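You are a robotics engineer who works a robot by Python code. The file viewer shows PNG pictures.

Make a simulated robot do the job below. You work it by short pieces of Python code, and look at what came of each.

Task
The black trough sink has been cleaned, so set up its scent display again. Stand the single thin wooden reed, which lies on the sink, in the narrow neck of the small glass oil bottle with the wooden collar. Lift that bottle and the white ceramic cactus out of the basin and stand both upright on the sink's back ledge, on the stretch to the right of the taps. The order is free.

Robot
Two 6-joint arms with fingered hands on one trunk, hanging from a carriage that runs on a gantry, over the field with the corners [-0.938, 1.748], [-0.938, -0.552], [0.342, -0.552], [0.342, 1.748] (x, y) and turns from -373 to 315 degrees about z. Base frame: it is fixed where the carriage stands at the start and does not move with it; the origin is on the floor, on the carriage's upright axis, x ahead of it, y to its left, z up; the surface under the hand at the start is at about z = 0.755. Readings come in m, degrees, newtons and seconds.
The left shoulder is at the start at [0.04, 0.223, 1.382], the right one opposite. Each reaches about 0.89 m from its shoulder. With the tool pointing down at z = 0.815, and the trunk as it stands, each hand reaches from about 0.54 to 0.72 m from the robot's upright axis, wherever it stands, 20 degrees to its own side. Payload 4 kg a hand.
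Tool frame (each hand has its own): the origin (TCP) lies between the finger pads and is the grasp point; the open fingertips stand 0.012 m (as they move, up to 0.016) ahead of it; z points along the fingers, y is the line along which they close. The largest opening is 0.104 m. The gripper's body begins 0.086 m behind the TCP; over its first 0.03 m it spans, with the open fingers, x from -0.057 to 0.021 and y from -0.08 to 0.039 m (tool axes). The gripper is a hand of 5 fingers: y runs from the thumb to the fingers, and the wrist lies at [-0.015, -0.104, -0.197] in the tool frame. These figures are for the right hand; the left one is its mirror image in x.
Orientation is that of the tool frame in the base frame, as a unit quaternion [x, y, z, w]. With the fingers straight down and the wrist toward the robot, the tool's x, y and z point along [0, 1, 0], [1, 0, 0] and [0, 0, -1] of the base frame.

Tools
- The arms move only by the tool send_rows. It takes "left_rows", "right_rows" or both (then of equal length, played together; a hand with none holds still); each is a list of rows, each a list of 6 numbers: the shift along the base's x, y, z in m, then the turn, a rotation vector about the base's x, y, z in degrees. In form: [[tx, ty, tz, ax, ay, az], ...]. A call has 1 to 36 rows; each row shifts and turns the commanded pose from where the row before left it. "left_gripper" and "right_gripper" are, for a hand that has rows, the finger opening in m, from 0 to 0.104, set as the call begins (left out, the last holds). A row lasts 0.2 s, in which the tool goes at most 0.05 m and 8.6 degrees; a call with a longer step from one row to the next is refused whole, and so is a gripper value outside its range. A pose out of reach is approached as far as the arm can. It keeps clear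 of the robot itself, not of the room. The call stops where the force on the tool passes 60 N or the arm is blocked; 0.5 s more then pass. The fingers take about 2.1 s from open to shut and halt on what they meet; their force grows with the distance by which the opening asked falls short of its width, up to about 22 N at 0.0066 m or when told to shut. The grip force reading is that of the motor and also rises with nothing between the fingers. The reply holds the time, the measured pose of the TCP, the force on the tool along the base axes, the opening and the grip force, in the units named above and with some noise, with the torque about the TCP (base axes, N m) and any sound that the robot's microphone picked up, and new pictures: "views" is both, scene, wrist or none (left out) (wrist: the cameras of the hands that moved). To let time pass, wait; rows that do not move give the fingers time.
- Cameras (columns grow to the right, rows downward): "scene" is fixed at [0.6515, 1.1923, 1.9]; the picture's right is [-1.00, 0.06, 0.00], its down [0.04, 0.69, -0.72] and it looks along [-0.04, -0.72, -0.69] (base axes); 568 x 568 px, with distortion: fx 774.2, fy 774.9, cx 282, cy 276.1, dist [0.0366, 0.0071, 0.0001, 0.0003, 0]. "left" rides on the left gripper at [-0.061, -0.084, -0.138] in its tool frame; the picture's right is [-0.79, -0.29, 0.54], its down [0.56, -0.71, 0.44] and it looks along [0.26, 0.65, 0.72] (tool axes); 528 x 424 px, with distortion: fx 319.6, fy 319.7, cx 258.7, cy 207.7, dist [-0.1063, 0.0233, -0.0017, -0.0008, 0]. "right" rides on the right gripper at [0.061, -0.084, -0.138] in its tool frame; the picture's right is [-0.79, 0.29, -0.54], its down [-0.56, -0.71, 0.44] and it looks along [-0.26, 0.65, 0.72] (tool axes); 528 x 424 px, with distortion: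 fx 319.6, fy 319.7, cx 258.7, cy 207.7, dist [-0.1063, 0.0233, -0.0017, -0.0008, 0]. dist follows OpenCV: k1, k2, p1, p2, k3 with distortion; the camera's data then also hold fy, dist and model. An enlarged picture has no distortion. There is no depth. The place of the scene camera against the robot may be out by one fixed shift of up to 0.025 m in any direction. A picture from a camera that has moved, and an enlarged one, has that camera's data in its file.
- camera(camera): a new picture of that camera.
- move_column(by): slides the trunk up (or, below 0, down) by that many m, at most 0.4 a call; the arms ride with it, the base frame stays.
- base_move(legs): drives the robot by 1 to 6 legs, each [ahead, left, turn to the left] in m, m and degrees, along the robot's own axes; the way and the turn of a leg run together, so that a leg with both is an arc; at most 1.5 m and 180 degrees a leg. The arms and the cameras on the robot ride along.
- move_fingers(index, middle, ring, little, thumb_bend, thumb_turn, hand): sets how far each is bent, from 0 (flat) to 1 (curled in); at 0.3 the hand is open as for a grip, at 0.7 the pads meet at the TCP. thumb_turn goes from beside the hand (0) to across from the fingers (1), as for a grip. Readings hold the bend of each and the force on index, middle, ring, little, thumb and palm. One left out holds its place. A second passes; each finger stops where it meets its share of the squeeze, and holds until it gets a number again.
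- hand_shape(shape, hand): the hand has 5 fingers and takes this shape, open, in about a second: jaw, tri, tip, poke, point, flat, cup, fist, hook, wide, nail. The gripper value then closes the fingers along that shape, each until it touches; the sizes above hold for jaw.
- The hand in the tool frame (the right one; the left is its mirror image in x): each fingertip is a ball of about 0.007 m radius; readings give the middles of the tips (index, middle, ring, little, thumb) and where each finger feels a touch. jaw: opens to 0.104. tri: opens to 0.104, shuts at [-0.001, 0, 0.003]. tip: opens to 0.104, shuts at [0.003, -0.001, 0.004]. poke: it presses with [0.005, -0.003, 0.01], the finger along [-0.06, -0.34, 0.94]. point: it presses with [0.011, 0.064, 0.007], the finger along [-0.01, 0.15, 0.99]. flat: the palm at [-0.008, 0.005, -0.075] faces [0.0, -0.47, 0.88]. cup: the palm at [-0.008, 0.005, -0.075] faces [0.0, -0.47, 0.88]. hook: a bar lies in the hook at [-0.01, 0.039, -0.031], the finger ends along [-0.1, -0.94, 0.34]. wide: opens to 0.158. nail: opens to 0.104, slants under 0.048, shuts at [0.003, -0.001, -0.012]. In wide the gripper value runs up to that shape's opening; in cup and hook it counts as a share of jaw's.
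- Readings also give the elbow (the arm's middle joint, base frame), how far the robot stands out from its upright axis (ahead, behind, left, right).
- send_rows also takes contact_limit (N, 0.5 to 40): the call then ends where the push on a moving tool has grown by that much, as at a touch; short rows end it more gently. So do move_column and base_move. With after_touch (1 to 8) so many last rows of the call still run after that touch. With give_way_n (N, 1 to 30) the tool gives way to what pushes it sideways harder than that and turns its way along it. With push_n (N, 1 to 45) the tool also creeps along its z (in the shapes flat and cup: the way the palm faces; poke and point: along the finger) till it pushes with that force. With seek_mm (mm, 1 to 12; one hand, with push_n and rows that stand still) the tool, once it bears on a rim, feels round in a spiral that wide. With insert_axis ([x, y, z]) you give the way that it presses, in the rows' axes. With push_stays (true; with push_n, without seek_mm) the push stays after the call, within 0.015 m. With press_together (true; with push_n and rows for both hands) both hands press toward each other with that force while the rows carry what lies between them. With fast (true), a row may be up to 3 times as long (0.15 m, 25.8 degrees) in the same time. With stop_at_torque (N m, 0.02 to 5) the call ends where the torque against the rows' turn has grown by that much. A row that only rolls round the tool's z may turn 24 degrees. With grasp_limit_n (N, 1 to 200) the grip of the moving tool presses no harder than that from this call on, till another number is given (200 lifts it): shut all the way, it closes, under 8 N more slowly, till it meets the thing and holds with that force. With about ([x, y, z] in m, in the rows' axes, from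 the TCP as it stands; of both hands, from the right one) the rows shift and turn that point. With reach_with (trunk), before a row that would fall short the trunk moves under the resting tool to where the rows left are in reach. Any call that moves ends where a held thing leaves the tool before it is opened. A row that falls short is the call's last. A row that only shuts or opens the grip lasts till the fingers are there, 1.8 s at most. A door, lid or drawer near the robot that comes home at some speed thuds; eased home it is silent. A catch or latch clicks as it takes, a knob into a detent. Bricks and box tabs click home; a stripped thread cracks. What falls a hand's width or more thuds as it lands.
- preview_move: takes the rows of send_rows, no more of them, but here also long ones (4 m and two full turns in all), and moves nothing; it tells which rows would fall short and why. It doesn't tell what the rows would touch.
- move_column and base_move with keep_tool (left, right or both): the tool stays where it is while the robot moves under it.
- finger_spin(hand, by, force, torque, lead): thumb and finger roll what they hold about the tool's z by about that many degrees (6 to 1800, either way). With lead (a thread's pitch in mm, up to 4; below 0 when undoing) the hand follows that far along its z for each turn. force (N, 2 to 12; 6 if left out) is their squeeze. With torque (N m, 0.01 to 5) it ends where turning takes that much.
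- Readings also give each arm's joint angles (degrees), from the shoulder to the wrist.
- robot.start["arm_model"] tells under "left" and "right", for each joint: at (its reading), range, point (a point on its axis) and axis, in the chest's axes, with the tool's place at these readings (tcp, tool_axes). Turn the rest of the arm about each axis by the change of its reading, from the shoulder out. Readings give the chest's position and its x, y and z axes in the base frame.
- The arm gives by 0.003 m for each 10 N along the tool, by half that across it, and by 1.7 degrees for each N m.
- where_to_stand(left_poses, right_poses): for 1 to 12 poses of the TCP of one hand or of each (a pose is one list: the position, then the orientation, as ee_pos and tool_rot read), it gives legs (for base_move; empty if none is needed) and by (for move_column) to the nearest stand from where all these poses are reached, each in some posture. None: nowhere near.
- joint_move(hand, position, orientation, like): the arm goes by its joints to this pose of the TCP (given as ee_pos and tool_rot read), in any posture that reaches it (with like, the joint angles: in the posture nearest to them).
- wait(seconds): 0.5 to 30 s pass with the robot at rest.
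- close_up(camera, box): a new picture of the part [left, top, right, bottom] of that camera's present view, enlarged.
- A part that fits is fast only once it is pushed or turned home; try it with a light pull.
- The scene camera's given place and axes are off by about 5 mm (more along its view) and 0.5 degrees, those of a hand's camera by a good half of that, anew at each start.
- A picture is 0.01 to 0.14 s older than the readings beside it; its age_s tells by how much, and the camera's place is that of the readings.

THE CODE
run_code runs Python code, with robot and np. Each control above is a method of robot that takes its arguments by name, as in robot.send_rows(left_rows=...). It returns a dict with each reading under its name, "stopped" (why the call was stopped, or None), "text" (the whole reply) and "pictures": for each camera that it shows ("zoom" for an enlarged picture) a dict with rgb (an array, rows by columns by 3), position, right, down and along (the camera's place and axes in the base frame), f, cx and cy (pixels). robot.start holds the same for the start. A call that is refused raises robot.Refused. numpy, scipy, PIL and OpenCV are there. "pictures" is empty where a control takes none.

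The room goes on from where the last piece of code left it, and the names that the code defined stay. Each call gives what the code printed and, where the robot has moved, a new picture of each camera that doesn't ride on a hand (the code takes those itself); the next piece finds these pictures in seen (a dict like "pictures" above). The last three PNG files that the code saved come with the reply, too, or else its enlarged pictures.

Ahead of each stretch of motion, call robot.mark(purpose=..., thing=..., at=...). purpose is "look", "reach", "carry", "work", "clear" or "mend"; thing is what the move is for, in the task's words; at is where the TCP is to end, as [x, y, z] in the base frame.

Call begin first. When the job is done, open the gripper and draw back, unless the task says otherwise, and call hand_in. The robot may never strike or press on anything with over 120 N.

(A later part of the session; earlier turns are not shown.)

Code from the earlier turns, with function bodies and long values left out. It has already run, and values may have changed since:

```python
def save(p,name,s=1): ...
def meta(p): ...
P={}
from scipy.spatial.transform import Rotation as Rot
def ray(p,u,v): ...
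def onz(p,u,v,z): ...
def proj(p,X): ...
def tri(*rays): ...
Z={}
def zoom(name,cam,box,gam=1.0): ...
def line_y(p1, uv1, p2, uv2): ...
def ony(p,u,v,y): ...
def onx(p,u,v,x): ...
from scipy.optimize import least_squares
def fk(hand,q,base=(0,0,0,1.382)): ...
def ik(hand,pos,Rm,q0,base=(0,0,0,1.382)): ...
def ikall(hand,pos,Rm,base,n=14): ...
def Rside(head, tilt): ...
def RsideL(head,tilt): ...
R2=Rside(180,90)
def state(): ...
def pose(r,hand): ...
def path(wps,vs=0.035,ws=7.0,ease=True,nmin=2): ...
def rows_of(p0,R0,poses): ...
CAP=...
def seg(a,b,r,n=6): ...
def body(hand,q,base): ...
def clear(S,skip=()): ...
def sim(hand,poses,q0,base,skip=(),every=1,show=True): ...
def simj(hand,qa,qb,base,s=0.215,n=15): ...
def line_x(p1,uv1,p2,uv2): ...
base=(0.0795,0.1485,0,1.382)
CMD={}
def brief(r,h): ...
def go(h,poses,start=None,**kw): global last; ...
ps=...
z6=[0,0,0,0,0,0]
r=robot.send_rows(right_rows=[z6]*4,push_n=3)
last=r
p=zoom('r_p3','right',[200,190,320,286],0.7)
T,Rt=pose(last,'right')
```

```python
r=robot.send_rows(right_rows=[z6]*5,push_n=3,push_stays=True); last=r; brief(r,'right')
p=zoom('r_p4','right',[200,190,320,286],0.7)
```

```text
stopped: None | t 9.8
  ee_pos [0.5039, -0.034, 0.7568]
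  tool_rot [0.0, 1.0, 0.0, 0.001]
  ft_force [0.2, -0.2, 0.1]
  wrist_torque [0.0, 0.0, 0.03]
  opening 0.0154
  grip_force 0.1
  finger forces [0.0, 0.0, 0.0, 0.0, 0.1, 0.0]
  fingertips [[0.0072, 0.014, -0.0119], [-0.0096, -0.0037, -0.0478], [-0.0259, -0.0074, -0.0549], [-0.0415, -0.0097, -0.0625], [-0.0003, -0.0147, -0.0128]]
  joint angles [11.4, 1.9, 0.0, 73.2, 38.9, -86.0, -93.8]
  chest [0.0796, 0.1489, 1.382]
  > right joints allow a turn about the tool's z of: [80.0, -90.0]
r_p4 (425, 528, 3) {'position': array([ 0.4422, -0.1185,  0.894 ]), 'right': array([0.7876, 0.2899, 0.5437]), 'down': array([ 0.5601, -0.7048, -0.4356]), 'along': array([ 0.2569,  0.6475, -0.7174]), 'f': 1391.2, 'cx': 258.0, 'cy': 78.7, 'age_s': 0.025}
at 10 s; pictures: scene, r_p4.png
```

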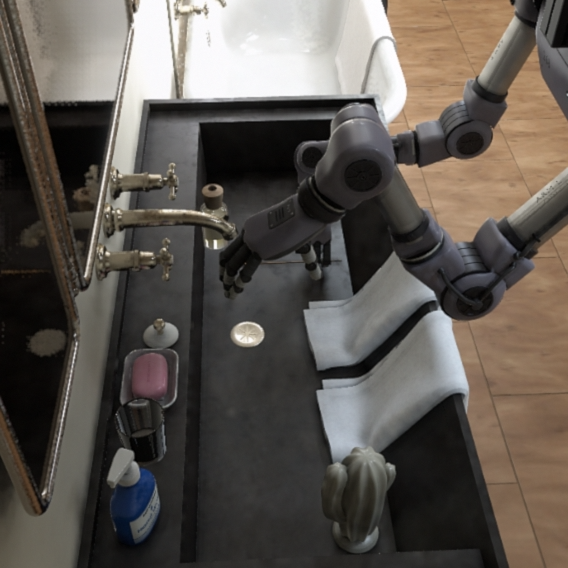

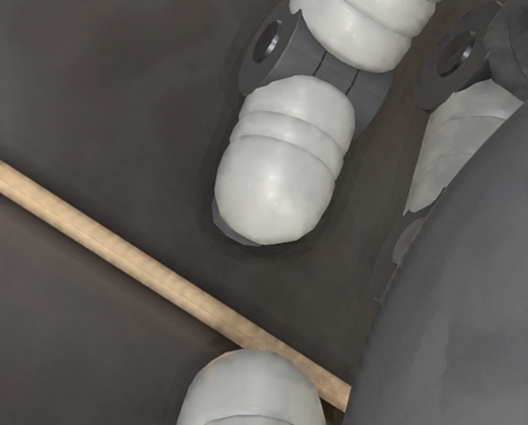

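```python
r=robot.send_rows(right_rows=[z6]*6,push_n=3,push_stays=True); last=r; brief(r,'right')
p=zoom('r_p5','right',[200,190,320,286],0.7)
```

```text
stopped: None | t 11.3
  ee_pos [0.5034, -0.0351, 0.7505]
  tool_rot [0.0, 1.0, 0.0, 0.0]
  ft_force [-0.1, -0.9, 0.0]
  wrist_torque [0.02, 0.02, -0.03]
  opening 0.0154
  grip_force 0.0
  finger forces [0.0, 0.0, 0.0, 0.1, 0.0, 0.0]
  fingertips [[0.0072, 0.014, -0.0119], [-0.0096, -0.0037, -0.0478], [-0.0259, -0.0074, -0.0549], [-0.0415, -0.0097, -0.0625], [-0.0003, -0.0147, -0.0128]]
  joint angles [11.9, 1.8, 0.0, 71.3, 39.0, -84.9, -94.7]
  chest [0.0795, 0.1489, 1.382]
  > right joints allow a turn about the tool's z of: [80.0, -90.0]
r_p5 (425, 528, 3) {'position': array([ 0.443 , -0.1182,  0.888 ]), 'right': array([0.7882, 0.2899, 0.5428]), 'down': array([ 0.5595, -0.7049, -0.4358]), 'along': array([ 0.2563,  0.6472, -0.7178]), 'f': 1391.2, 'cx': 258.0, 'cy': 78.7, 'age_s': 0.02}
at 11 s; pictures: scene, r_p5.png
```

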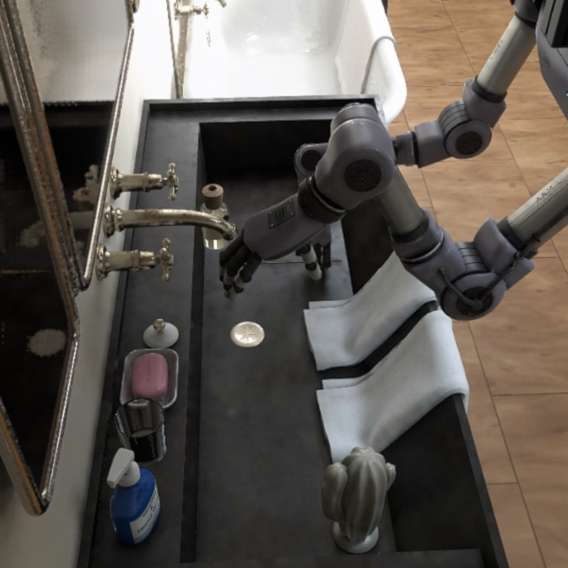

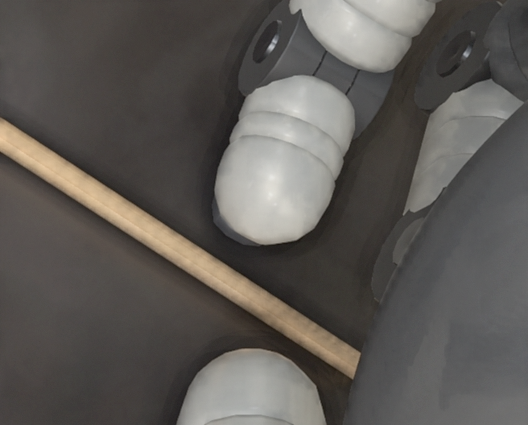

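```python
print(line_x(Z['r_p5'],(180,249),Z['r_p'],(180,222)))
print(line_x(Z['r_p5'],(180,249),Z['r_p3'],(180,320)))
print(line_x(Z['r_p5'],(180,249),Z['s_r'],(430,270)))
print(line_x(Z['r_p5'],(180,249),P['r1'],(89/2,845/2)))
print(line_x(Z['r_p5'],(180,249),Z['r_b'],(0,352)))
print(line_x(Z['r_p'],(180,222),Z['s_r'],(430,270)))
p=zoom('r_p6','right',[100,120,340,312],0.7)
```

```text
(array([ 0.4867, -0.0333,  0.7631]), array([ 0.4892, -0.0333,  0.7631]))
(array([ 0.4786, -0.049 ,  0.7862]), array([ 0.4851, -0.049 ,  0.7862]))
(array([ 0.4856, -0.0354,  0.7662]), array([ 0.5045, -0.0354,  0.7662]))
(array([ 0.4881, -0.0307,  0.7593]), array([ 0.558 , -0.0307,  0.7593]))
(array([ 0.4886, -0.0297,  0.7578]), array([ 0.6453, -0.0297,  0.7578]))
(array([ 0.4883, -0.0349,  0.7667]), array([ 0.5046, -0.0349,  0.7667]))
r_p6 (425, 528, 3) {'position': array([ 0.443 , -0.1182,  0.888 ]), 'right': array([0.7882, 0.2899, 0.5428]), 'down': array([ 0.5595, -0.7049, -0.4358]), 'along': array([ 0.2563,  0.6472, -0.7178]), 'f': 681.0, 'cx': 351.0, 'cy': 193.1, 'age_s': 0.02}
at 11 s; pictures: r_p6.png
```

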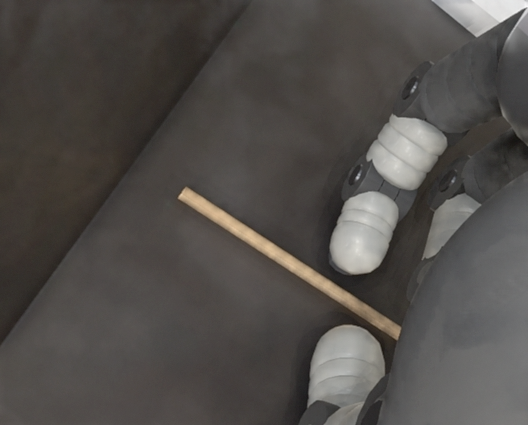

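```python
r=robot.send_rows(right_rows=[z6]*6,push_n=3,push_stays=True); last=r; brief(r,'right')
p=zoom('r_p5b','right',[200,190,320,286],0.7)
```

```text
stopped: None | t 12.7
  ee_pos [0.5052, -0.0339, 0.7498]
  tool_rot [0.0, 1.0, 0.0, 0.0]
  ft_force [-0.8, 0.1, 3.1]
  wrist_torque [-0.02, 0.02, -0.01]
  opening 0.0153
  grip_force 0.0
  finger forces [1.7, 0.1, 0.1, 0.1, 1.7, 0.1]
  fingertips [[0.0072, 0.014, -0.0119], [-0.0096, -0.0037, -0.0478], [-0.0259, -0.0074, -0.0549], [-0.0415, -0.0097, -0.0625], [0.0012, -0.0149, -0.0128]]
  joint angles [12.1, 1.8, 0.0, 70.8, 39.0, -84.8, -94.8]
  chest [0.0796, 0.1489, 1.382]
  > right joints allow a turn about the tool's z of: [80.0, -90.0]
r_p5b (425, 528, 3) {'position': array([ 0.4444, -0.1199,  0.888 ]), 'right': array([0.7885, 0.2895, 0.5426]), 'down': array([ 0.5593, -0.7045, -0.4368]), 'along': array([ 0.2559,  0.6479, -0.7174]), 'f': 1391.2, 'cx': 258.0, 'cy': 78.7, 'age_s': 0.016}
at 13 s; pictures: scene, r_p5b.png
```

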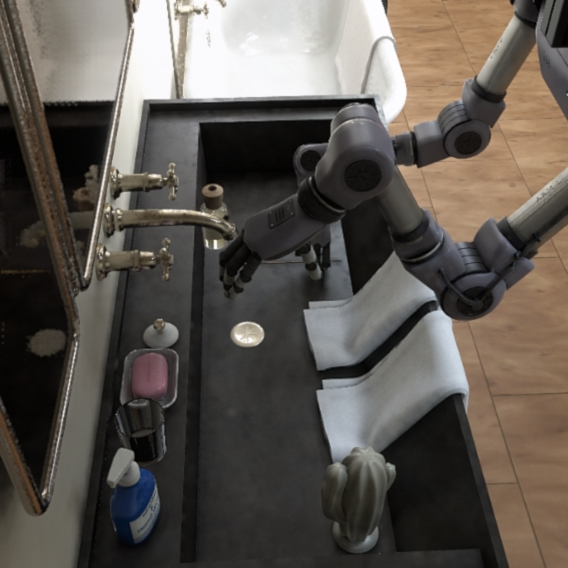

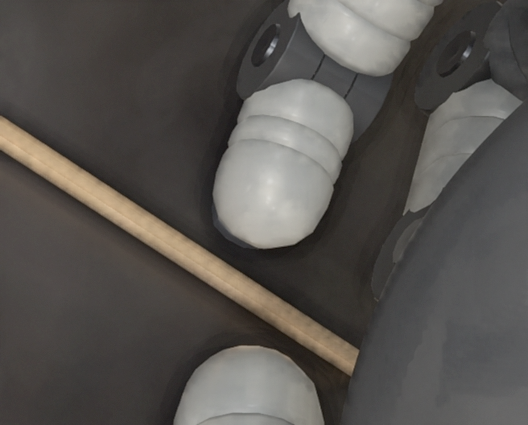

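```python
r=robot.send_rows(right_rows=[z6]*5,right_gripper=0.0,grasp_limit_n=5,push_n=3); last=r; brief(r,'right')
p=zoom('r_g1','right',[200,190,320,286],0.7)
robot.mark(purpose="carry",thing="thin wooden reed",at=[0.724,-0.10,0.98])
r=robot.send_rows(right_rows=[[0,0,0.008,0,0,0]]*4); last=r; brief(r,'right')
p=zoom('r_g2','right',[200,190,320,286],0.7)
r=robot.camera(camera='right'); P['r3']=r['pictures']['right']; save(P['r3'],'r3.png',2)
```

```text
stopped: None | t 14.2
  ee_pos [0.5043, -0.0343, 0.7499]
  tool_rot [0.0, 1.0, 0.0, 0.0]
  ft_force [-0.7, 0.1, 2.0]
  wrist_torque [0.0, 0.01, 0.01]
  opening 0.0
  grip_force 5.2
  finger forces [5.2, 0.0, 0.0, 0.0, 3.5, 0.0]
  fingertips [[0.0059, 0.0046, -0.0117], [-0.0098, -0.0032, -0.0506], [-0.0261, -0.0069, -0.0591], [-0.0427, -0.0103, -0.0649], [-0.0001, -0.0084, -0.0128]]
  joint angles [12.0, 1.8, 0.0, 70.9, 39.0, -84.7, -94.8]
  chest [0.0797, 0.149, 1.382]
  > right joints allow a turn about the tool's z of: [80.0, -90.0]
r_g1 (425, 528, 3) {'position': array([ 0.4429, -0.1186,  0.8859]), 'right': array([0.7885, 0.2888, 0.5429]), 'down': array([ 0.5586, -0.7058, -0.4357]), 'along': array([ 0.2573,  0.6468, -0.7179]), 'f': 1391.2, 'cx': 258.0, 'cy': 78.7, 'age_s': 0.044}
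stopped: None | t 15.4
  ee_pos [0.5031, -0.0337, 0.7814]
  tool_rot [0.0, 1.0, 0.0, 0.001]
  ft_force [-0.3, 0.6, 0.1]
  wrist_torque [0.01, 0.0, -0.02]
  opening 0.0
  grip_force 5.5
  finger forces [3.3, 0.0, 0.0, 0.0, 3.6, 0.0]
  fingertips [[0.0059, 0.0046, -0.0117], [-0.0101, -0.0018, -0.0572], [-0.0275, -0.0049, -0.0639], [-0.0423, -0.0074, -0.0695], [0.0, -0.008, -0.0136]]
  joint angles [10.1, 1.9, 0.0, 79.4, 38.8, -89.8, -90.7]
  chest [0.0796, 0.1489, 1.382]
  > right joints allow a turn about the tool's z of: [80.0, -90.0]
r_g2 (425, 528, 3) {'position': array([ 0.4424, -0.1185,  0.9197]), 'right': array([0.7876, 0.2886, 0.5442]), 'down': array([ 0.5593, -0.7055, -0.4353]), 'along': array([ 0.2583,  0.6473, -0.7172]), 'f': 1391.2, 'cx': 258.0, 'cy': 78.7, 'age_s': 0.041}
at 15 s; pictures: scene, r_g1.png, r_g2.png, r3.png
```

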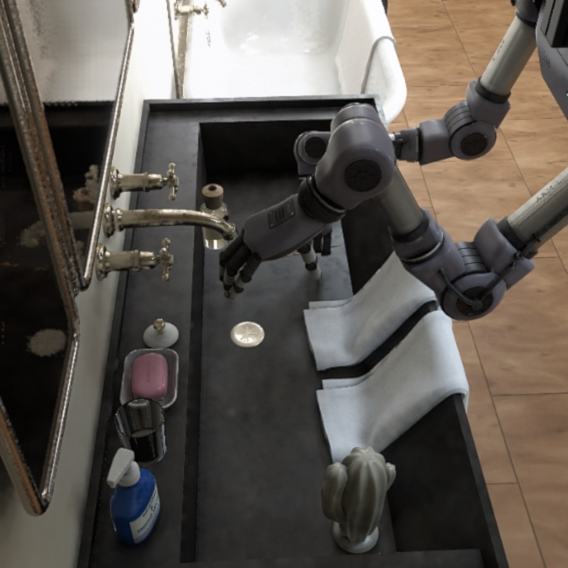

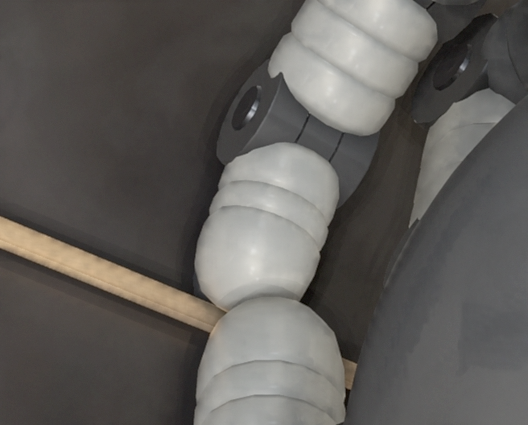

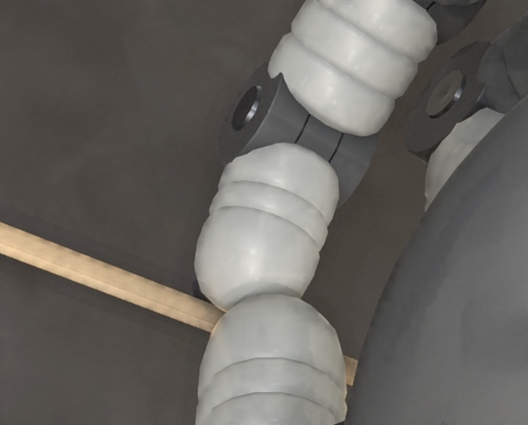

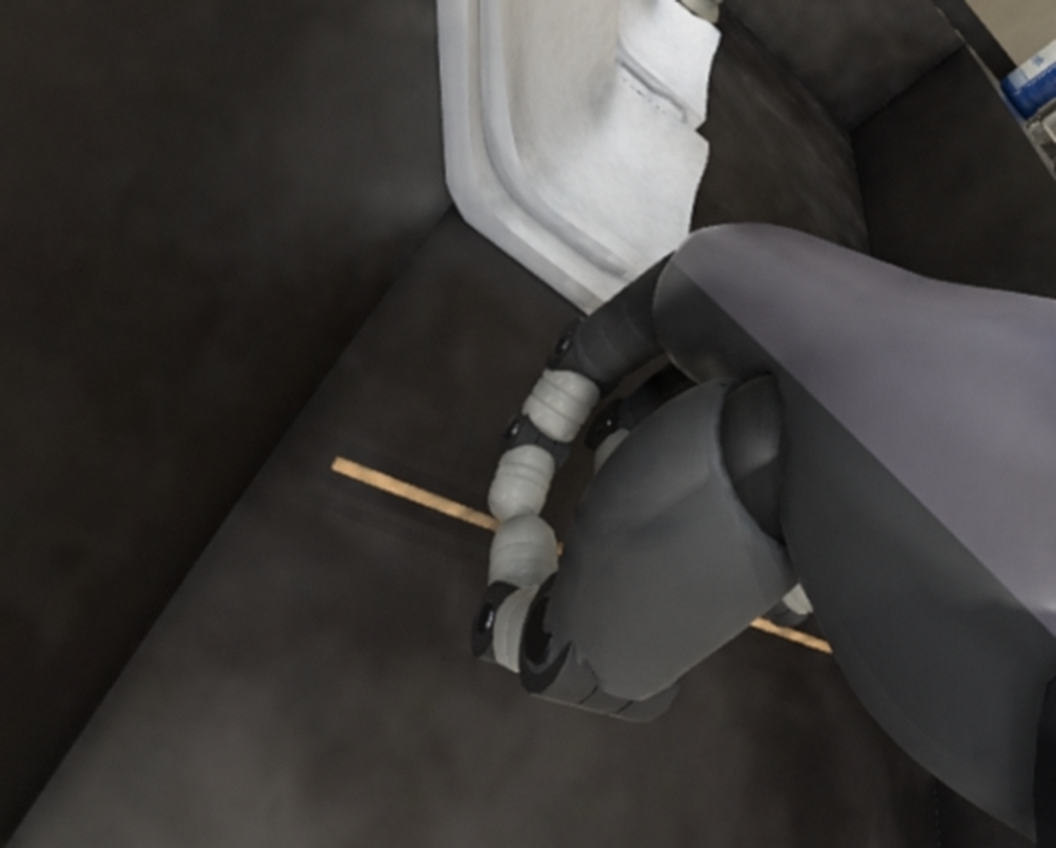

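```python
zoom('s_g','scene',[205,190,355,340],0.7)
p=zoom('r_g3','right',[140,180,440,400],0.7)
T,Rt=pose(last,'right')
zr=T[2]+0.0075
for uv in [(335/2,462/2),(495/2,524/2),(755/2,622/2),(830/2,649/2)]: print(onz(P['r3'],uv[0]-.25,uv[1]-.25,zr))
```

```text
s_g (568, 568, 3) {'position': array([0.6515, 1.1923, 1.9   ]), 'right': array([-0.9985,  0.0551,  0.    ]), 'down': array([ 0.0381,  0.6894, -0.7233]), 'along': array([-0.0399, -0.7222, -0.6905]), 'f': 2933.5, 'cx': 291.6, 'cy': 326.0, 'age_s': 0.031}
r_g3 (425, 528, 3) {'position': array([ 0.4424, -0.1185,  0.9197]), 'right': array([0.7876, 0.2886, 0.5442]), 'down': array([ 0.5593, -0.7055, -0.4353]), 'along': array([ 0.2583,  0.6473, -0.7172]), 'f': 525.5, 'cx': 206.0, 'cy': 64.9, 'age_s': 0.041}
[ 0.4528 -0.0445  0.7889]
[ 0.4948 -0.0351  0.7889]
[ 0.5913 -0.0138  0.7889]
[ 0.6309 -0.005   0.7889]
at 15 s; pictures: s_g.png, r_g3.png
```

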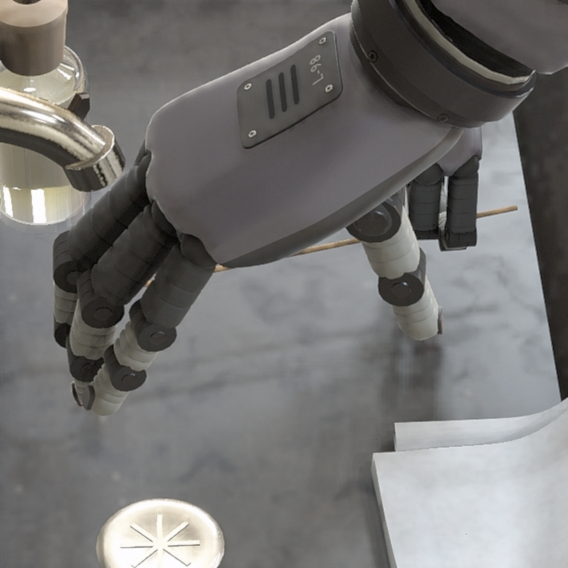

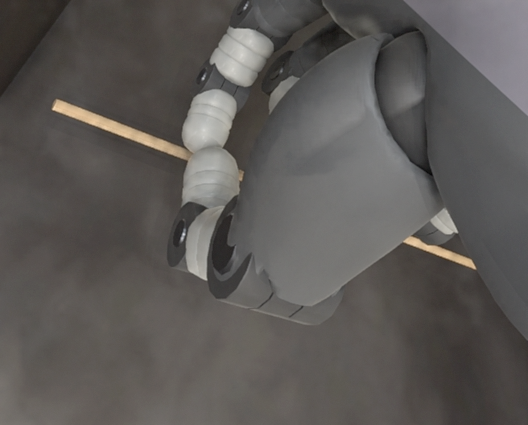

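```python
def plane(p,a,b):
    o,r1=ray(p,*a);_,r2=ray(p,*b);n=np.cross(r1,r2);return o,n/np.linalg.norm(n)
o1,n1=plane(Z['s_g'],(516,208.5),(218,269)); o2,n2=plane(Z['r_g3'],(54,105),(474,265))
d=np.cross(n1,n2);d/=np.linalg.norm(d);d*=np.sign(d[0]);print('dir',d,'tool',Rt.T@d)
E,err=tri(ray(Z['s_g'],517,208.5),ray(Z['r_g3'],54,105));print('near end',E,err,'tool',Rt.T@(E-T))
dT=Rt.T@d
# as seen lying on the floor: direction from the same two cameras (should be level)
o1,n1=plane(Z['s_r'],(57,283),(518,267)); o2,n2=plane(P['r2'],(274/2-.25,516/2-.25),(810/2-.25,815/2-.25))
d0=np.cross(n1,n2);d0/=np.linalg.norm(d0);print(d0)
print('len',np.linalg.norm(onz(Z['s_r'],57,283,0.767)-onz(Z['s_r'],518,267,0.767)),np.linalg.norm(onz(Z['s_r'],57,283,0.757)-onz(Z['s_r'],518,267,0.757)))
```

```text
dir [ 0.9743  0.2252 -0.0103] tool [-0.9742  0.2252  0.0122]
near end [ 0.4534 -0.0501  0.7975] [0.0011925187364512054, 0.0011925187364512277] tool [ 0.0496 -0.0164 -0.0162]
[-1.     -0.0012 -0.0048]
len 0.26297985334618473 0.2653009464913408
at 15 s; pictures: none, as the robot has not moved
```

```python
def toolR(p,cam):
    # recover tool axes from the camera axes
    s=1 if cam=='right' else -1
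    C=np.array([[-0.79,0.29*s,-0.54*s],[-0.56*s,-0.71,0.44],[-0.26*s,0.65,0.72]]).T
    W=np.array([p['right'],p['down'],p['along']]).T
    return W
def corr(p,par):
    q=dict(p); W=np.array([p['right'],p['down'],p['along']]).T
    U,_,Vt=np.linalg.svd(W);W=U@Vt
    W2=W@Rot.from_rotvec(par[3:6]).as_matrix()
    q['position']=np.asarray(p['position'])+W@par[:3]; q['right'],q['down'],q['along']=W2.T
    return q
OBS=[ # point, cam, picture, uv
('rf','scene',Z['s_b'],(237,495)),('rf','right',Z['r_b'],(134,239)),('rf','right',Z['r_b1'],(63,192)),('rf','right',P['r2'],(810/2-.25,815/2-.25)),('rf','left',Z['l_d'],(481,56)),
('rn','scene',Z['s_r'],(518,267)),('rn','right',Z['r_p'],(53,151)),('rn','right',Z['r_p2'],(25,162)),('rn','right',Z['r_p6'],(183,193)),
('rn2','scene',Z['s_g'],(517,208.5)),('rn2','right',Z['r_g3'],(54,105)),
('hole','scene',Z['s_b'],(200,134)),('hole','right',Z['r_b'],(378,97)),('hole','right',Z['r_b1'],(425,131)),
('drain','left',Z['l_d'],(238,294)),('drain','scene',Z['s_r'],(160,544)),
('C','left',Z['l_t'],(433,62)),('C','scene',Z['s_t'],(329,110)),
('H','left',Z['l_t'],(122,305)),('H','scene',Z['s_t'],(310,388)),('H','left',P['l1'],(824/2-.25,178/2-.25)),
('knob','left',Z['l_t'],(173,393)),('knob','scene',P['scene'],(158.7,323.5)),('knob','left',P['l1'],(811/2-.25,303/2-.25)),
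('hex','right',Z['r_b'],(249,218)),('hex','right',Z['r_b1'],(243,238)),
('ti1','right',Z['r_p'],(377,82)),('ti2','right',Z['r_p5'],(274,186)),('tt1','right',Z['r_p'],(363,218)),
]
PRI={'rf':([None,None,0.7567],0.001),'rn':([None,None,0.7567],0.001),'rn2':([None,None,0.7895],0.002),
 'ti1':([0.5037-0.0072,-0.0323+0.014,0.8238+0.0119],0.0015),'tt1':([0.5037+0.0003,-0.0323-0.0147,0.8238+0.0128],0.0015),'ti2':([0.5034-0.0072,-0.0351+0.014,0.7505+0.0119],0.0015)}
def BA(OBS,PRI,verbose=True):
    names=sorted({o[0] for o in OBS}); cams=['scene','right','left']
    keys=sorted({tuple(np.round(o[2]['position'],4)) for o in OBS if o[1]!='scene'})
    X0=[]
    for n in names:
        rs=[ray(o[2],*o[3]) for o in OBS if o[0]==n]
        X0.append(PRI[n][0] if n in PRI and None not in PRI[n][0] else tri(*rs)[0])
    x0=np.r_[np.zeros(18),np.ravel(X0),np.zeros(3*len(keys))]
    def res(x,show=False):
        cp={c:x[6*i:6*i+6] for i,c in enumerate(cams)}; X={n:x[18+3*i:21+3*i] for i,n in enumerate(names)}; k0=18+3*len(names)
        out=[cp['scene'][:3]/0.012,cp['scene'][3:]/0.007]
        for c in cams[1:]: out+=[cp[c][:3]/np.array([0.003,0.003,0.004]),cp[c][3:]/0.005]
        out.append(x[k0:]/0.0008)
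        for n,c,p,uv in OBS:
            q=corr(p,cp[c])
            if c!='scene':
                j=keys.index(tuple(np.round(p['position'],4))); q['position']=q['position']+x[k0+3*j:k0+3*j+3]
            e=(proj(q,X[n])-uv)/p['f']; sg=0.0005 if c=='scene' else 0.002
            out.append(e/sg)
            if show: print(n,c,(e/sg).round(1))
        for n,(v,sg) in PRI.items():
            if n in X: out.append(np.array([(X[n][i]-v[i])/sg for i in range(3) if v[i] is not None]))
        return np.concatenate(out)
    s=least_squares(res,x0,x_scale=0.003); x=s.x
    cov=np.linalg.inv(s.jac.T@s.jac)
    if verbose: res(x,True)
    CP={c:x[6*i:6*i+6] for i,c in enumerate(cams)}; X={n:x[18+3*i:21+3*i] for i,n in enumerate(names)}
    print('cost',s.cost*2,len(s.fun)-len(x))
    for c in cams: print(c,CP[c][:3],np.degrees(CP[c][3:]))
    for i,n in enumerate(names): print(n,X[n],np.sqrt(np.diag(cov)[18+3*i:21+3*i]))
    return CP,X
CP,X=BA(OBS,PRI)
```

```text
rf scene [-0.5 -0.4]
rf right [-0.1  0.2]
rf right [-0.  0.]
rf right [-0.2  0.1]
rf left [-0.2  0.4]
rn scene [ 0.4 -0. ]
rn right [-0.  -0.2]
rn right [0.4 0.1]
rn right [-0.2  0.2]
rn2 scene [ 0.3 -0. ]
rn2 right [0.1 0.1]
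hole scene [-0.2  0.3]
hole right [ 0.4 -0.6]
hole right [-0.3  0.6]
drain left [-0.  -0.1]
drain scene [0.1 0. ]
C left [0. 0.]
C scene [-0. -0.]
H left [-0.7  0.2]
H scene [-0.4  0. ]
H left [0.7 0. ]
knob left [ 0.4 -0. ]
knob scene [0.2 0.1]
knob left [-0.4 -0.3]
hex right [-0.3  0.2]
hex right [ 0.3 -0.2]
ti1 right [-0.1 -0.2]
ti2 right [ 0. -0.]
tt1 right [ 0.  -0.1]
cost 17.14421173400841 34
scene [-0.0069  0.0092 -0.0191] [-0.0219  0.1503 -0.2684]
right [0.0007 0.0029 0.0024] [-0.0502 -0.0992  0.1243]
left [-0.0007  0.0029 -0.0003] [-0.163  -0.2564  0.1479]
C [0.7826 0.07   1.0604] [0.0018 0.0021 0.0023]
H [0.7824 0.2798 1.0601] [0.0021 0.0019 0.0025]
drain [0.6669 0.1725 0.7561] [0.0014 0.0019 0.0026]
hex [ 0.7042 -0.0838  0.8438] [0.0014 0.001  0.002 ]
hole [ 0.7309 -0.1025  0.911 ] [0.0012 0.0011 0.0013]
knob [0.8167 0.298  0.9292] [0.002  0.0019 0.0026]
rf [ 0.7221 -0.0322  0.7571] [0.0011 0.0011 0.0009]
rn [ 0.4547 -0.0325  0.7568] [0.0008 0.0009 0.0008]
rn2 [ 0.4556 -0.0471  0.7892] [0.001  0.0012 0.0012]
ti1 [ 0.4976 -0.0189  0.8357] [0.0009 0.0011 0.0012]
ti2 [ 0.4961 -0.0211  0.7624] [0.0009 0.0011 0.0012]
tt1 [ 0.5042 -0.0476  0.8364] [0.0009 0.001  0.0013]
at 15 s; pictures: none, as the robot has not moved
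```

```python
def cz(name):
    p=Z[name] if name in Z else P[name]
    c={'s':'scene','r':'right','l':'left'}[name[0]]
    return corr(p,CP[c])
print('ledge front edge',line_y(cz('s_l'),(307,250),cz('r_l'),(160,76))[0],line_y(cz('s_t'),(385,400),cz('l_t'),(400,335))[0],line_y(cz('s_l'),(307,250),cz('r_b1'),(420,55))[0])
print('floor back edge',line_y(cz('s_t'),(420,500),cz('r_l'),(100,165))[0])
print('ledge back edge',line_y(cz('s_l'),(146,220),cz('r_l'),(330,110))[0])
print('backsplash',line_y(cz('s_l'),(137,220),cz('r_l'),(330,85))[0],line_y(cz('s_l'),(120,220),cz('r_l'),(330,75))[0])
print('mirror',tri(ray(cz('s_m'),160,542),ray(cz('l_m'),88,275)))
print('corners',[onz(cz('s_l'),*uv,0.885) for uv in [(312,134),(158,100)]])
for nm,a,b in [('collar wide',(152,152),(250,148)),('collar low',(166,213),(245,210)),('body top',(145,236),(274,236)),('body low',(161,400),(280,395))]:
    print(nm,ony(cz('s_b'),*a,-0.1025),ony(cz('s_b'),*b,-0.1025))
eT=np.array([0.003,-0.002,-0.0075])+dT*0.216
def align(Rm,d):
    v=Rm@d; ax=np.cross(v,[0,0,-1]); return Rot.from_rotvec(ax/np.linalg.norm(ax)*np.arccos(-v[2])).as_matrix()@Rm
Rins=align(Rside(0,0),dT); H=X['hole'].copy()
Tpre=H+np.array([-0.005,0,0.035])-Rins@eT; print('Tpre',Tpre,Rins)
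CAP['bottle']=([0.731,-0.1025,0.78],[0.731,-0.1025,0.89],0.028)
qb,e=ik('right',Tpre,Rins,[12,-8,0,109,118,45,-47],base);print(qb.round(),e)
def simj(hand,qa,qb,base,n=15):
    for a in np.linspace(0,1,n):
        q=qa+(qb-qa)*a; T,Rt,_,_=fk(hand,q,base); S=body(hand,q,base)
        tip=T+Rt@eT
        print(round(a,2),T.round(3),'tip',tip.round(3),clear(S),clear({'reed':seg(T,tip,0.002,10)}))
Rup=Rot.from_euler('z',-15,degrees=True).as_matrix()@Rot.from_euler('x',12,degrees=True).as_matrix()@R2
Tup=np.array([0.50,-0.08,0.94])
qa,e=ik('right',Tup,Rup,[11,6,0,115,49,-105,-64],base);print(qa.round(),e)
simj('right',qa,qb,base)
```

```text
ledge front edge [ 0.7672 -0.2448  0.8859] [0.7652 0.1087 0.8942] [ 0.7659 -0.2264  0.8988]
floor back edge [0.7565 0.0461 0.7554]
ledge back edge [ 0.884  -0.2814  0.8902]
backsplash [ 0.8858 -0.2516  0.9108] [ 0.8973 -0.2488  0.913 ]
mirror (array([0.862 , 0.5176, 1.2367]), [0.0009953077116126355, 0.0009953077116129929])
corners [array([ 0.7673, -0.3981,  0.885 ]), array([ 0.8876, -0.4517,  0.885 ])]
collar wide [ 0.7527 -0.1025  0.902 ] [ 0.709  -0.1025  0.9026]
collar low [ 0.7487 -0.1025  0.8672] [ 0.7129 -0.1025  0.8676]
body top [ 0.7591 -0.1025  0.8542] [ 0.7004 -0.1025  0.852 ]
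body low [ 0.7582 -0.1025  0.7546] [ 0.7017 -0.1025  0.7554]
Tpre [ 0.7334 -0.1038  1.1585] [[ 0.0122 -0.0014  0.9999]
 [-0.2252 -0.9743  0.0014]
 [ 0.9742 -0.2252 -0.0122]]
[ 15.  -7.   0. 109. 129.  53. -45.] 8.703055104009832e-10
[  2.  24.   0. 111.  69. -87. -59.] 9.638122239150456e-13
0.0 [ 0.5  -0.08  0.94] tip [ 0.712 -0.091  0.954] (0.108, 'elbow', 'rim') (0.038, 'reed', 'bottle')
0.07 [ 0.537 -0.043  0.968] tip [ 0.744 -0.079  0.999] (0.104, 'elbow', 'rim') (0.08, 'reed', 'bottle')
0.14 [ 0.572 -0.013  1.003] tip [ 0.77  -0.078  1.043] (0.1, 'elbow', 'rim') (0.102, 'reed', 'tapC')
0.21 [0.603 0.006 1.042] tip [ 0.79  -0.087  1.082] (0.097, 'elbow', 'rim') (0.091, 'reed', 'tapC')
0.29 [0.632 0.016 1.084] tip [ 0.805 -0.104  1.113] (0.094, 'elbow', 'rim') (0.083, 'reed', 'wall')
0.36 [0.656 0.017 1.124] tip [ 0.814 -0.126  1.134] (0.092, 'elbow', 'rim') (0.074, 'reed', 'wall')
0.43 [0.677 0.009 1.16 ] tip [ 0.818 -0.15   1.144] (0.091, 'elbow', 'rim') (0.07, 'reed', 'wall')
0.5 [ 0.695 -0.006  1.19 ] tip [ 0.818 -0.173  1.142] (0.091, 'elbow', 'rim') (0.07, 'reed', 'wall')
0.57 [ 0.709 -0.026  1.211] tip [ 0.815 -0.192  1.13 ] (0.091, 'elbow', 'rim') (0.073, 'reed', 'wall')
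0.64 [ 0.72  -0.048  1.223] tip [ 0.808 -0.203  1.108] (0.093, 'elbow', 'rim') (0.08, 'reed', 'wall')
0.71 [ 0.729 -0.069  1.226] tip [ 0.798 -0.206  1.078] (0.093, 'elbow', 'rim') (0.09, 'reed', 'wall')
0.79 [ 0.734 -0.088  1.219] tip [ 0.785 -0.197  1.044] (0.093, 'elbow', 'rim') (0.103, 'reed', 'wall')
0.86 [ 0.737 -0.101  1.205] tip [ 0.769 -0.177  1.009] (0.094, 'elbow', 'rim') (0.106, 'reed', 'mirror')
0.93 [ 0.737 -0.106  1.184] tip [ 0.749 -0.145  0.975] (0.095, 'elbow', 'rim') (0.067, 'reed', 'bottle')
1.0 [ 0.733 -0.104  1.159] tip [ 0.726 -0.103  0.946] (0.095, 'elbow', 'towel') (0.026, 'reed', 'bottle')
at 15 s; pictures: none, as the robot has not moved
```

```python
CMD['right']=(np.array([0.5035,-0.034,0.7815]),R2)
Rmid=Rot.from_euler('z',-2,degrees=True).as_matrix()@Rot.from_euler('x',7,degrees=True).as_matrix()@R2
Rup=Rot.from_euler('z',-12,degrees=True).as_matrix()@Rot.from_euler('x',14,degrees=True).as_matrix()@R2
Tup=np.array([0.50,-0.075,0.965])
ps=path([CMD['right'],(np.array([0.502,-0.045,0.89]),Rmid),(Tup,Rup)],vs=0.03,ws=5)
qa=sim('right',ps,last['right_joint angles'],base)
for p_,R_ in ps: print((p_+R_@eT).round(3),clear({'reed':seg(p_,p_+R_@eT,0.002,10)},('floor',)))
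Tpre=H+np.array([-0.003,0,0.04])-Rins@eT
qb,e=ik('right',Tpre,Rins,qb,base);print(Tpre,qb.round(),e)
simj('right',qa,qb,base,11)
```

```text
0 [ 0.503 -0.034  0.791] [ 10   2   0  81  40 -91 -89] dq 2 err 0.0000 (0.041, 'elbow', 'rim')
1 [ 0.503 -0.035  0.81 ] [  9   3   0  86  42 -93 -87] dq 4 err 0.0000 (0.047, 'elbow', 'rim')
2 [ 0.503 -0.037  0.836] [  8   5   0  91  46 -96 -83] dq 5 err 0.0000 (0.055, 'elbow', 'rim')
3 [ 0.502 -0.041  0.863] [  8   7   0  96  50 -99 -79] dq 5 err 0.0000 (0.064, 'elbow', 'rim')
4 [ 0.502 -0.045  0.889] [   8   10    0  100   55 -100  -75] dq 5 err 0.0000 (0.073, 'elbow', 'rim')
5 [ 0.501 -0.052  0.915] [  6  14   0 105  61 -98 -69] dq 6 err 0.0000 (0.084, 'elbow', 'rim')
6 [ 0.501 -0.062  0.94 ] [  5  19   0 109  67 -94 -63] dq 6 err 0.0000 (0.098, 'elbow', 'rim')
7 [ 0.5   -0.071  0.957] [  4  24   0 112  72 -91 -60] dq 5 err 0.0000 (0.11, 'elbow', 'rim')
8 [ 0.5   -0.075  0.965] [  3  26   0 113  74 -89 -58] dq 2 err 0.0000 (0.117, 'elbow', 'rim')
[0.711 0.012 0.796] (0.042, 'reed', 'ledge')
[0.711 0.01  0.816] (0.042, 'reed', 'ledge')
[0.711 0.005 0.844] (0.042, 'reed', 'ledge')
[ 0.711 -0.     0.872] (0.042, 'reed', 'ledge')
[ 0.711 -0.006  0.9  ] (0.042, 'reed', 'ledge')
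[ 0.712 -0.026  0.928] (0.049, 'reed', 'ledge')
[ 0.713 -0.049  0.955] (0.056, 'reed', 'bottle')
[ 0.712 -0.066  0.972] (0.062, 'reed', 'bottle')
[ 0.712 -0.075  0.981] (0.067, 'reed', 'bottle')
[ 0.7354 -0.1038  1.1635] [ 16.  -7.   0. 109. 129.  53. -45.] 3.2988388387013933e-15
0.0 [ 0.5   -0.075  0.965] tip [ 0.712 -0.075  0.981] (0.117, 'elbow', 'rim') (0.067, 'reed', 'bottle')
0.1 [ 0.549 -0.025  1.006] tip [ 0.755 -0.062  1.044] (0.11, 'elbow', 'rim') (0.091, 'reed', 'tapC')
0.2 [0.594 0.008 1.059] tip [ 0.787 -0.071  1.101] (0.104, 'elbow', 'rim') (0.084, 'reed', 'tapC')
0.3 [0.633 0.022 1.116] tip [ 0.808 -0.096  1.143] (0.1, 'elbow', 'rim') (0.08, 'reed', 'wall')
0.4 [0.666 0.016 1.169] tip [ 0.82  -0.13   1.165] (0.097, 'elbow', 'rim') (0.063, 'reed', 'mirror')
0.5 [ 0.692 -0.004  1.21 ] tip [ 0.823 -0.166  1.163] (0.096, 'elbow', 'rim') (0.063, 'reed', 'mirror')
0.6 [ 0.713 -0.033  1.235] tip [ 0.818 -0.192  1.14 ] (0.095, 'elbow', 'rim') (0.07, 'reed', 'wall')
0.7 [ 0.727 -0.065  1.241] tip [ 0.806 -0.203  1.1  ] (0.094, 'elbow', 'rim') (0.082, 'reed', 'wall')
0.8 [ 0.736 -0.091  1.229] tip [ 0.788 -0.192  1.049] (0.094, 'elbow', 'rim') (0.1, 'reed', 'mirror')
0.9 [ 0.739 -0.105  1.201] tip [ 0.762 -0.158  0.996] (0.096, 'elbow', 'rim') (0.094, 'reed', 'bottle')
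1.0 [ 0.735 -0.104  1.164] tip [ 0.728 -0.103  0.951] (0.096, 'elbow', 'towel') (0.031, 'reed', 'bottle')
at 15 s; pictures: none, as the robot has not moved
```

```python
robot.mark(purpose="carry",thing="thin wooden reed",at=[0.738,-0.104,0.985])
r=go('right',ps)
if r['stopped'] is None:
    r=robot.joint_move(hand='right',position=Tpre.tolist(),orientation=Rot.from_matrix(Rins).as_quat().tolist(),like=qb.tolist()); last=r; brief(r,'right')
    CMD['right']=(Tpre,Rins)
r=robot.camera(camera='right'); P['r4']=r['pictures']['right']; save(P['r4'],'r4.png',2)
zoom('s_i','scene',[140,50,300,210],0.7)
```

```text
stopped: None | t 17.8
  ee_pos [0.4997, -0.0746, 0.9653]
  tool_rot [0.101, 0.987, 0.121, 0.012]
  ft_force [-0.9, 0.4, 0.2]
  wrist_torque [0.04, -0.02, -0.03]
  opening 0.0
  grip_force 4.9
  finger forces [3.1, 0.0, 0.0, 0.0, 3.9, 0.0]
  fingertips [[0.0059, 0.0046, -0.0117], [-0.0101, -0.0018, -0.0572], [-0.0275, -0.0049, -0.0639], [-0.0423, -0.0074, -0.0695], [0.0013, -0.007, -0.0147]]
  joint angles [2.9, 25.9, 0.0, 112.6, 74.5, -88.6, -58.2]
  chest [0.0797, 0.1489, 1.382]
  > right joints allow a turn about the tool's z of: [90.0, -30.0]
Traceback (most recent call last):
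  File "code29", line 5, in <module>
    r=robot.joint_move(hand='right',position=Tpre.tolist(),orientation=Rot.from_matrix(Rins).as_quat().tolist(),like=qb.tolist()); last=r; brief(r,'right')
Refused: it found no way there; nothing moved
at 18 s; pictures: scene
```

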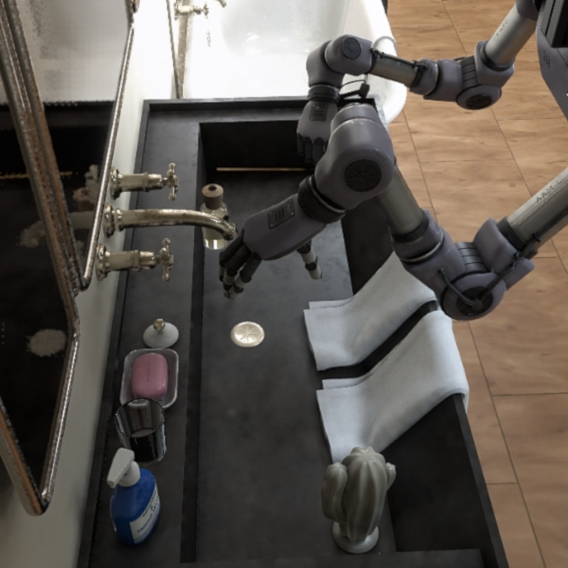

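```python
r=robot.camera(camera='right'); P['r4']=r['pictures']['right']; save(P['r4'],'r4.png',2)
zoom('s_i','scene',[190,100,350,260],0.7)
def jposes(hand,qa,qb,base,start,end,n):
    out=[]
    T0,R0,_,_=fk(hand,qa,base); T1,R1_,_,_=fk(hand,qb,base)
    w=np.ones(n); w[0]=w[-1]=0.35; w[1]=w[-2]=0.7
    for a in np.cumsum(w)/w.sum():
        T,Rt,_,_=fk(hand,qa+(qb-qa)*a,base); out.append((T,Rt))
    out[-1]=end
    return out
pj=jposes('right',qa,qb,base,CMD['right'],(Tpre,Rins),28)
rows=rows_of(*CMD['right'],pj)
A=np.array(rows);print(np.linalg.norm(A[:,:3],axis=1).max(),np.linalg.norm(A[:,3:],axis=1).max())
pv=robot.preview_move(right_rows=rows); print(pv['text']); print({k:v for k,v in pv.items() if k not in('text',)})
```

```text
s_i (568, 568, 3) {'position': array([0.6515, 1.1923, 1.9   ]), 'right': array([-0.9985,  0.0551,  0.    ]), 'down': array([ 0.0381,  0.6894, -0.7233]), 'along': array([-0.0399, -0.7222, -0.6905]), 'f': 2749.3, 'cx': 326.4, 'cy': 624.1, 'age_s': 0.04}
0.031230902964851974 6.984444333094796
every row is in reach
right fingertips at the last pose, as now bent (base frame): [[0.724, -0.11, 1.168], [0.678, -0.101, 1.154], [0.671, -0.094, 1.138], [0.666, -0.088, 1.125], [0.721, -0.097, 1.166]]
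{'stopped': None, 'every row is in reach': '', 'right fingertips at the last pose, as now bent (base frame)': [[0.724, -0.11, 1.168], [0.678, -0.101, 1.154], [0.671, -0.094, 1.138], [0.666, -0.088, 1.125], [0.721, -0.097, 1.166]], 'pictures': {}}
at 18 s; pictures: scene, r4.png, s_i.png
```

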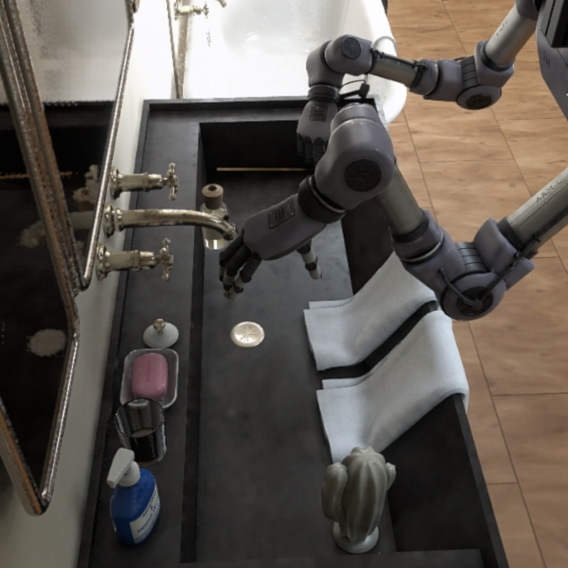

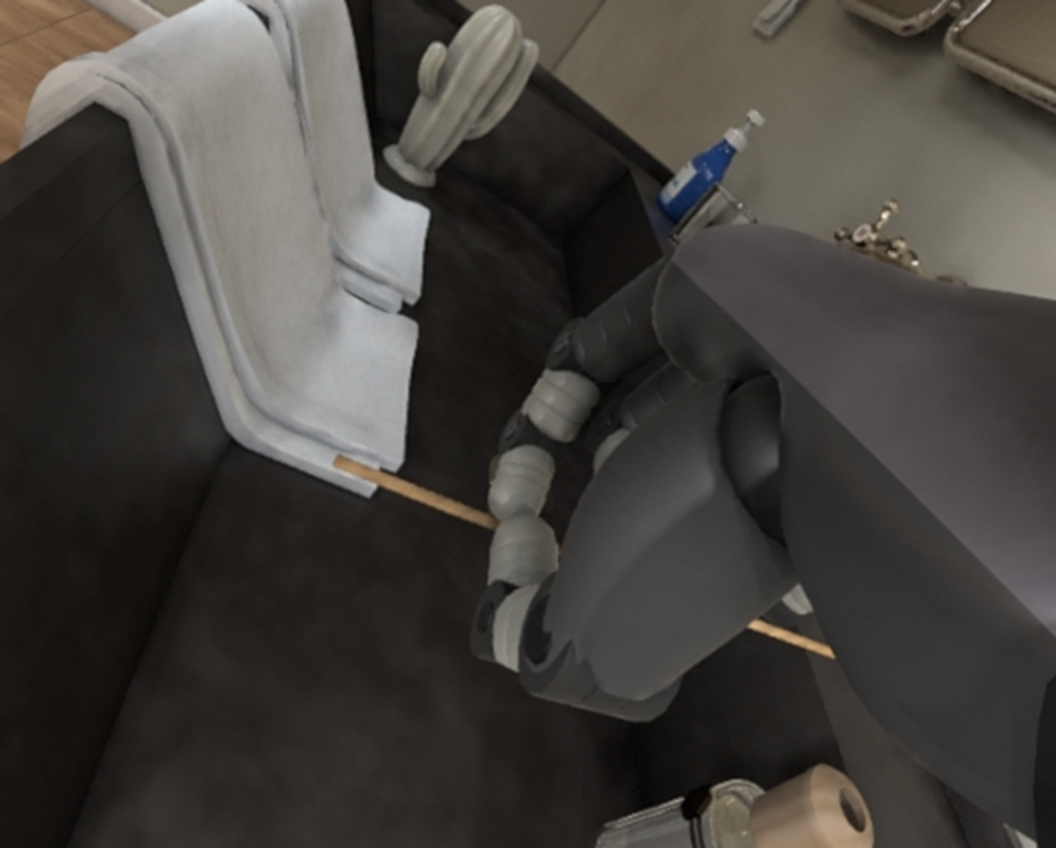

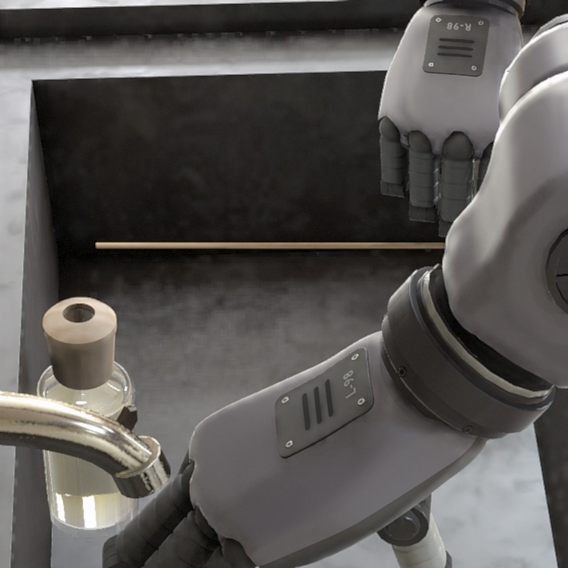

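```python
ax=Rins@np.array([0,0.6,0.8])
pv=robot.preview_move(right_rows=rows+[[0,0,-0.18,0,0,0],[0,0,0]+(ax*45).tolist()]); print(pv['text'])
zoom('r_c','right',[170,0,295,100],0.8)
print('reed tip predicted',proj(cz('s_i'),Tup+Rup@eT))
```

```text
every row is in reach
right fingertips at the last pose, as now bent (base frame): [[0.723, -0.109, 0.979], [0.688, -0.083, 0.958], [0.688, -0.067, 0.948], [0.69, -0.054, 0.939], [0.721, -0.097, 0.984]]
r_c (425, 528, 3) {'position': array([ 0.4167, -0.1754,  1.0767]), 'right': array([ 0.8039, -0.0177,  0.5945]), 'down': array([ 0.426 , -0.6805, -0.5962]), 'along': array([ 0.415 ,  0.7325, -0.5395]), 'f': 1245.2, 'cx': 371.1, 'cy': 849.1, 'age_s': 0.016}
reed tip predicted [104.3017 243.0404]
at 18 s; pictures: scene, r_c.png
```

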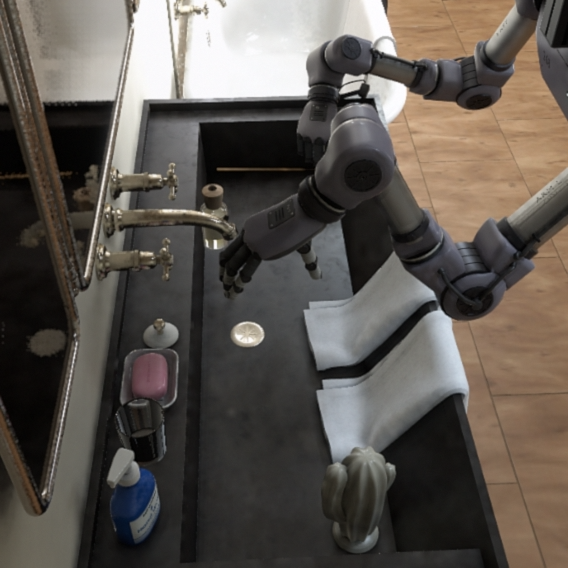

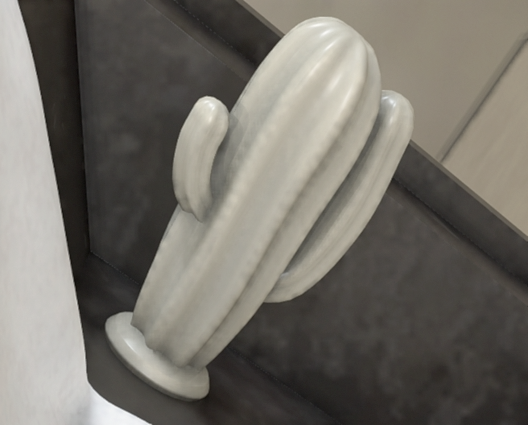

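```python
robot.mark(purpose="carry",thing="thin wooden reed",at=[0.738,-0.104,0.985])
r=go('right',pj)
r=robot.camera(camera='right'); P['r5']=r['pictures']['right']; save(P['r5'],'r5.png',2)
zoom('s_j','scene',[140,50,300,210],0.7)
```

```text
stopped: None | t 23.8
  ee_pos [0.7355, -0.1047, 1.1636]
  tool_rot [0.708, -0.078, 0.698, -0.08]
  ft_force [0.6, -0.1, -0.2]
  wrist_torque [-0.01, -0.04, 0.02]
  opening 0.0
  grip_force 5.4
  finger forces [4.6, 0.1, 0.1, 0.0, 3.3, 0.0]
  fingertips [[0.0058, 0.0034, -0.0129], [-0.0101, -0.0018, -0.0572], [-0.0275, -0.0049, -0.0639], [-0.0424, -0.0071, -0.069], [0.0013, -0.007, -0.0147]]
  joint angles [15.1, -6.1, 0.0, 109.2, 129.6, 53.2, -45.2]
  chest [0.0805, 0.1477, 1.3841]
  > right joints allow a turn about the tool's z of: [40.0, -280.0]
s_j (568, 568, 3) {'position': array([0.6515, 1.1923, 1.9   ]), 'right': array([-0.9985,  0.0551,  0.    ]), 'down': array([ 0.0381,  0.6894, -0.7233]), 'along': array([-0.0399, -0.7222, -0.6905]), 'f': 2750.7, 'cx': 503.8, 'cy': 801.2, 'age_s': 0.021}
at 24 s; pictures: scene, r5.png, s_j.png
```

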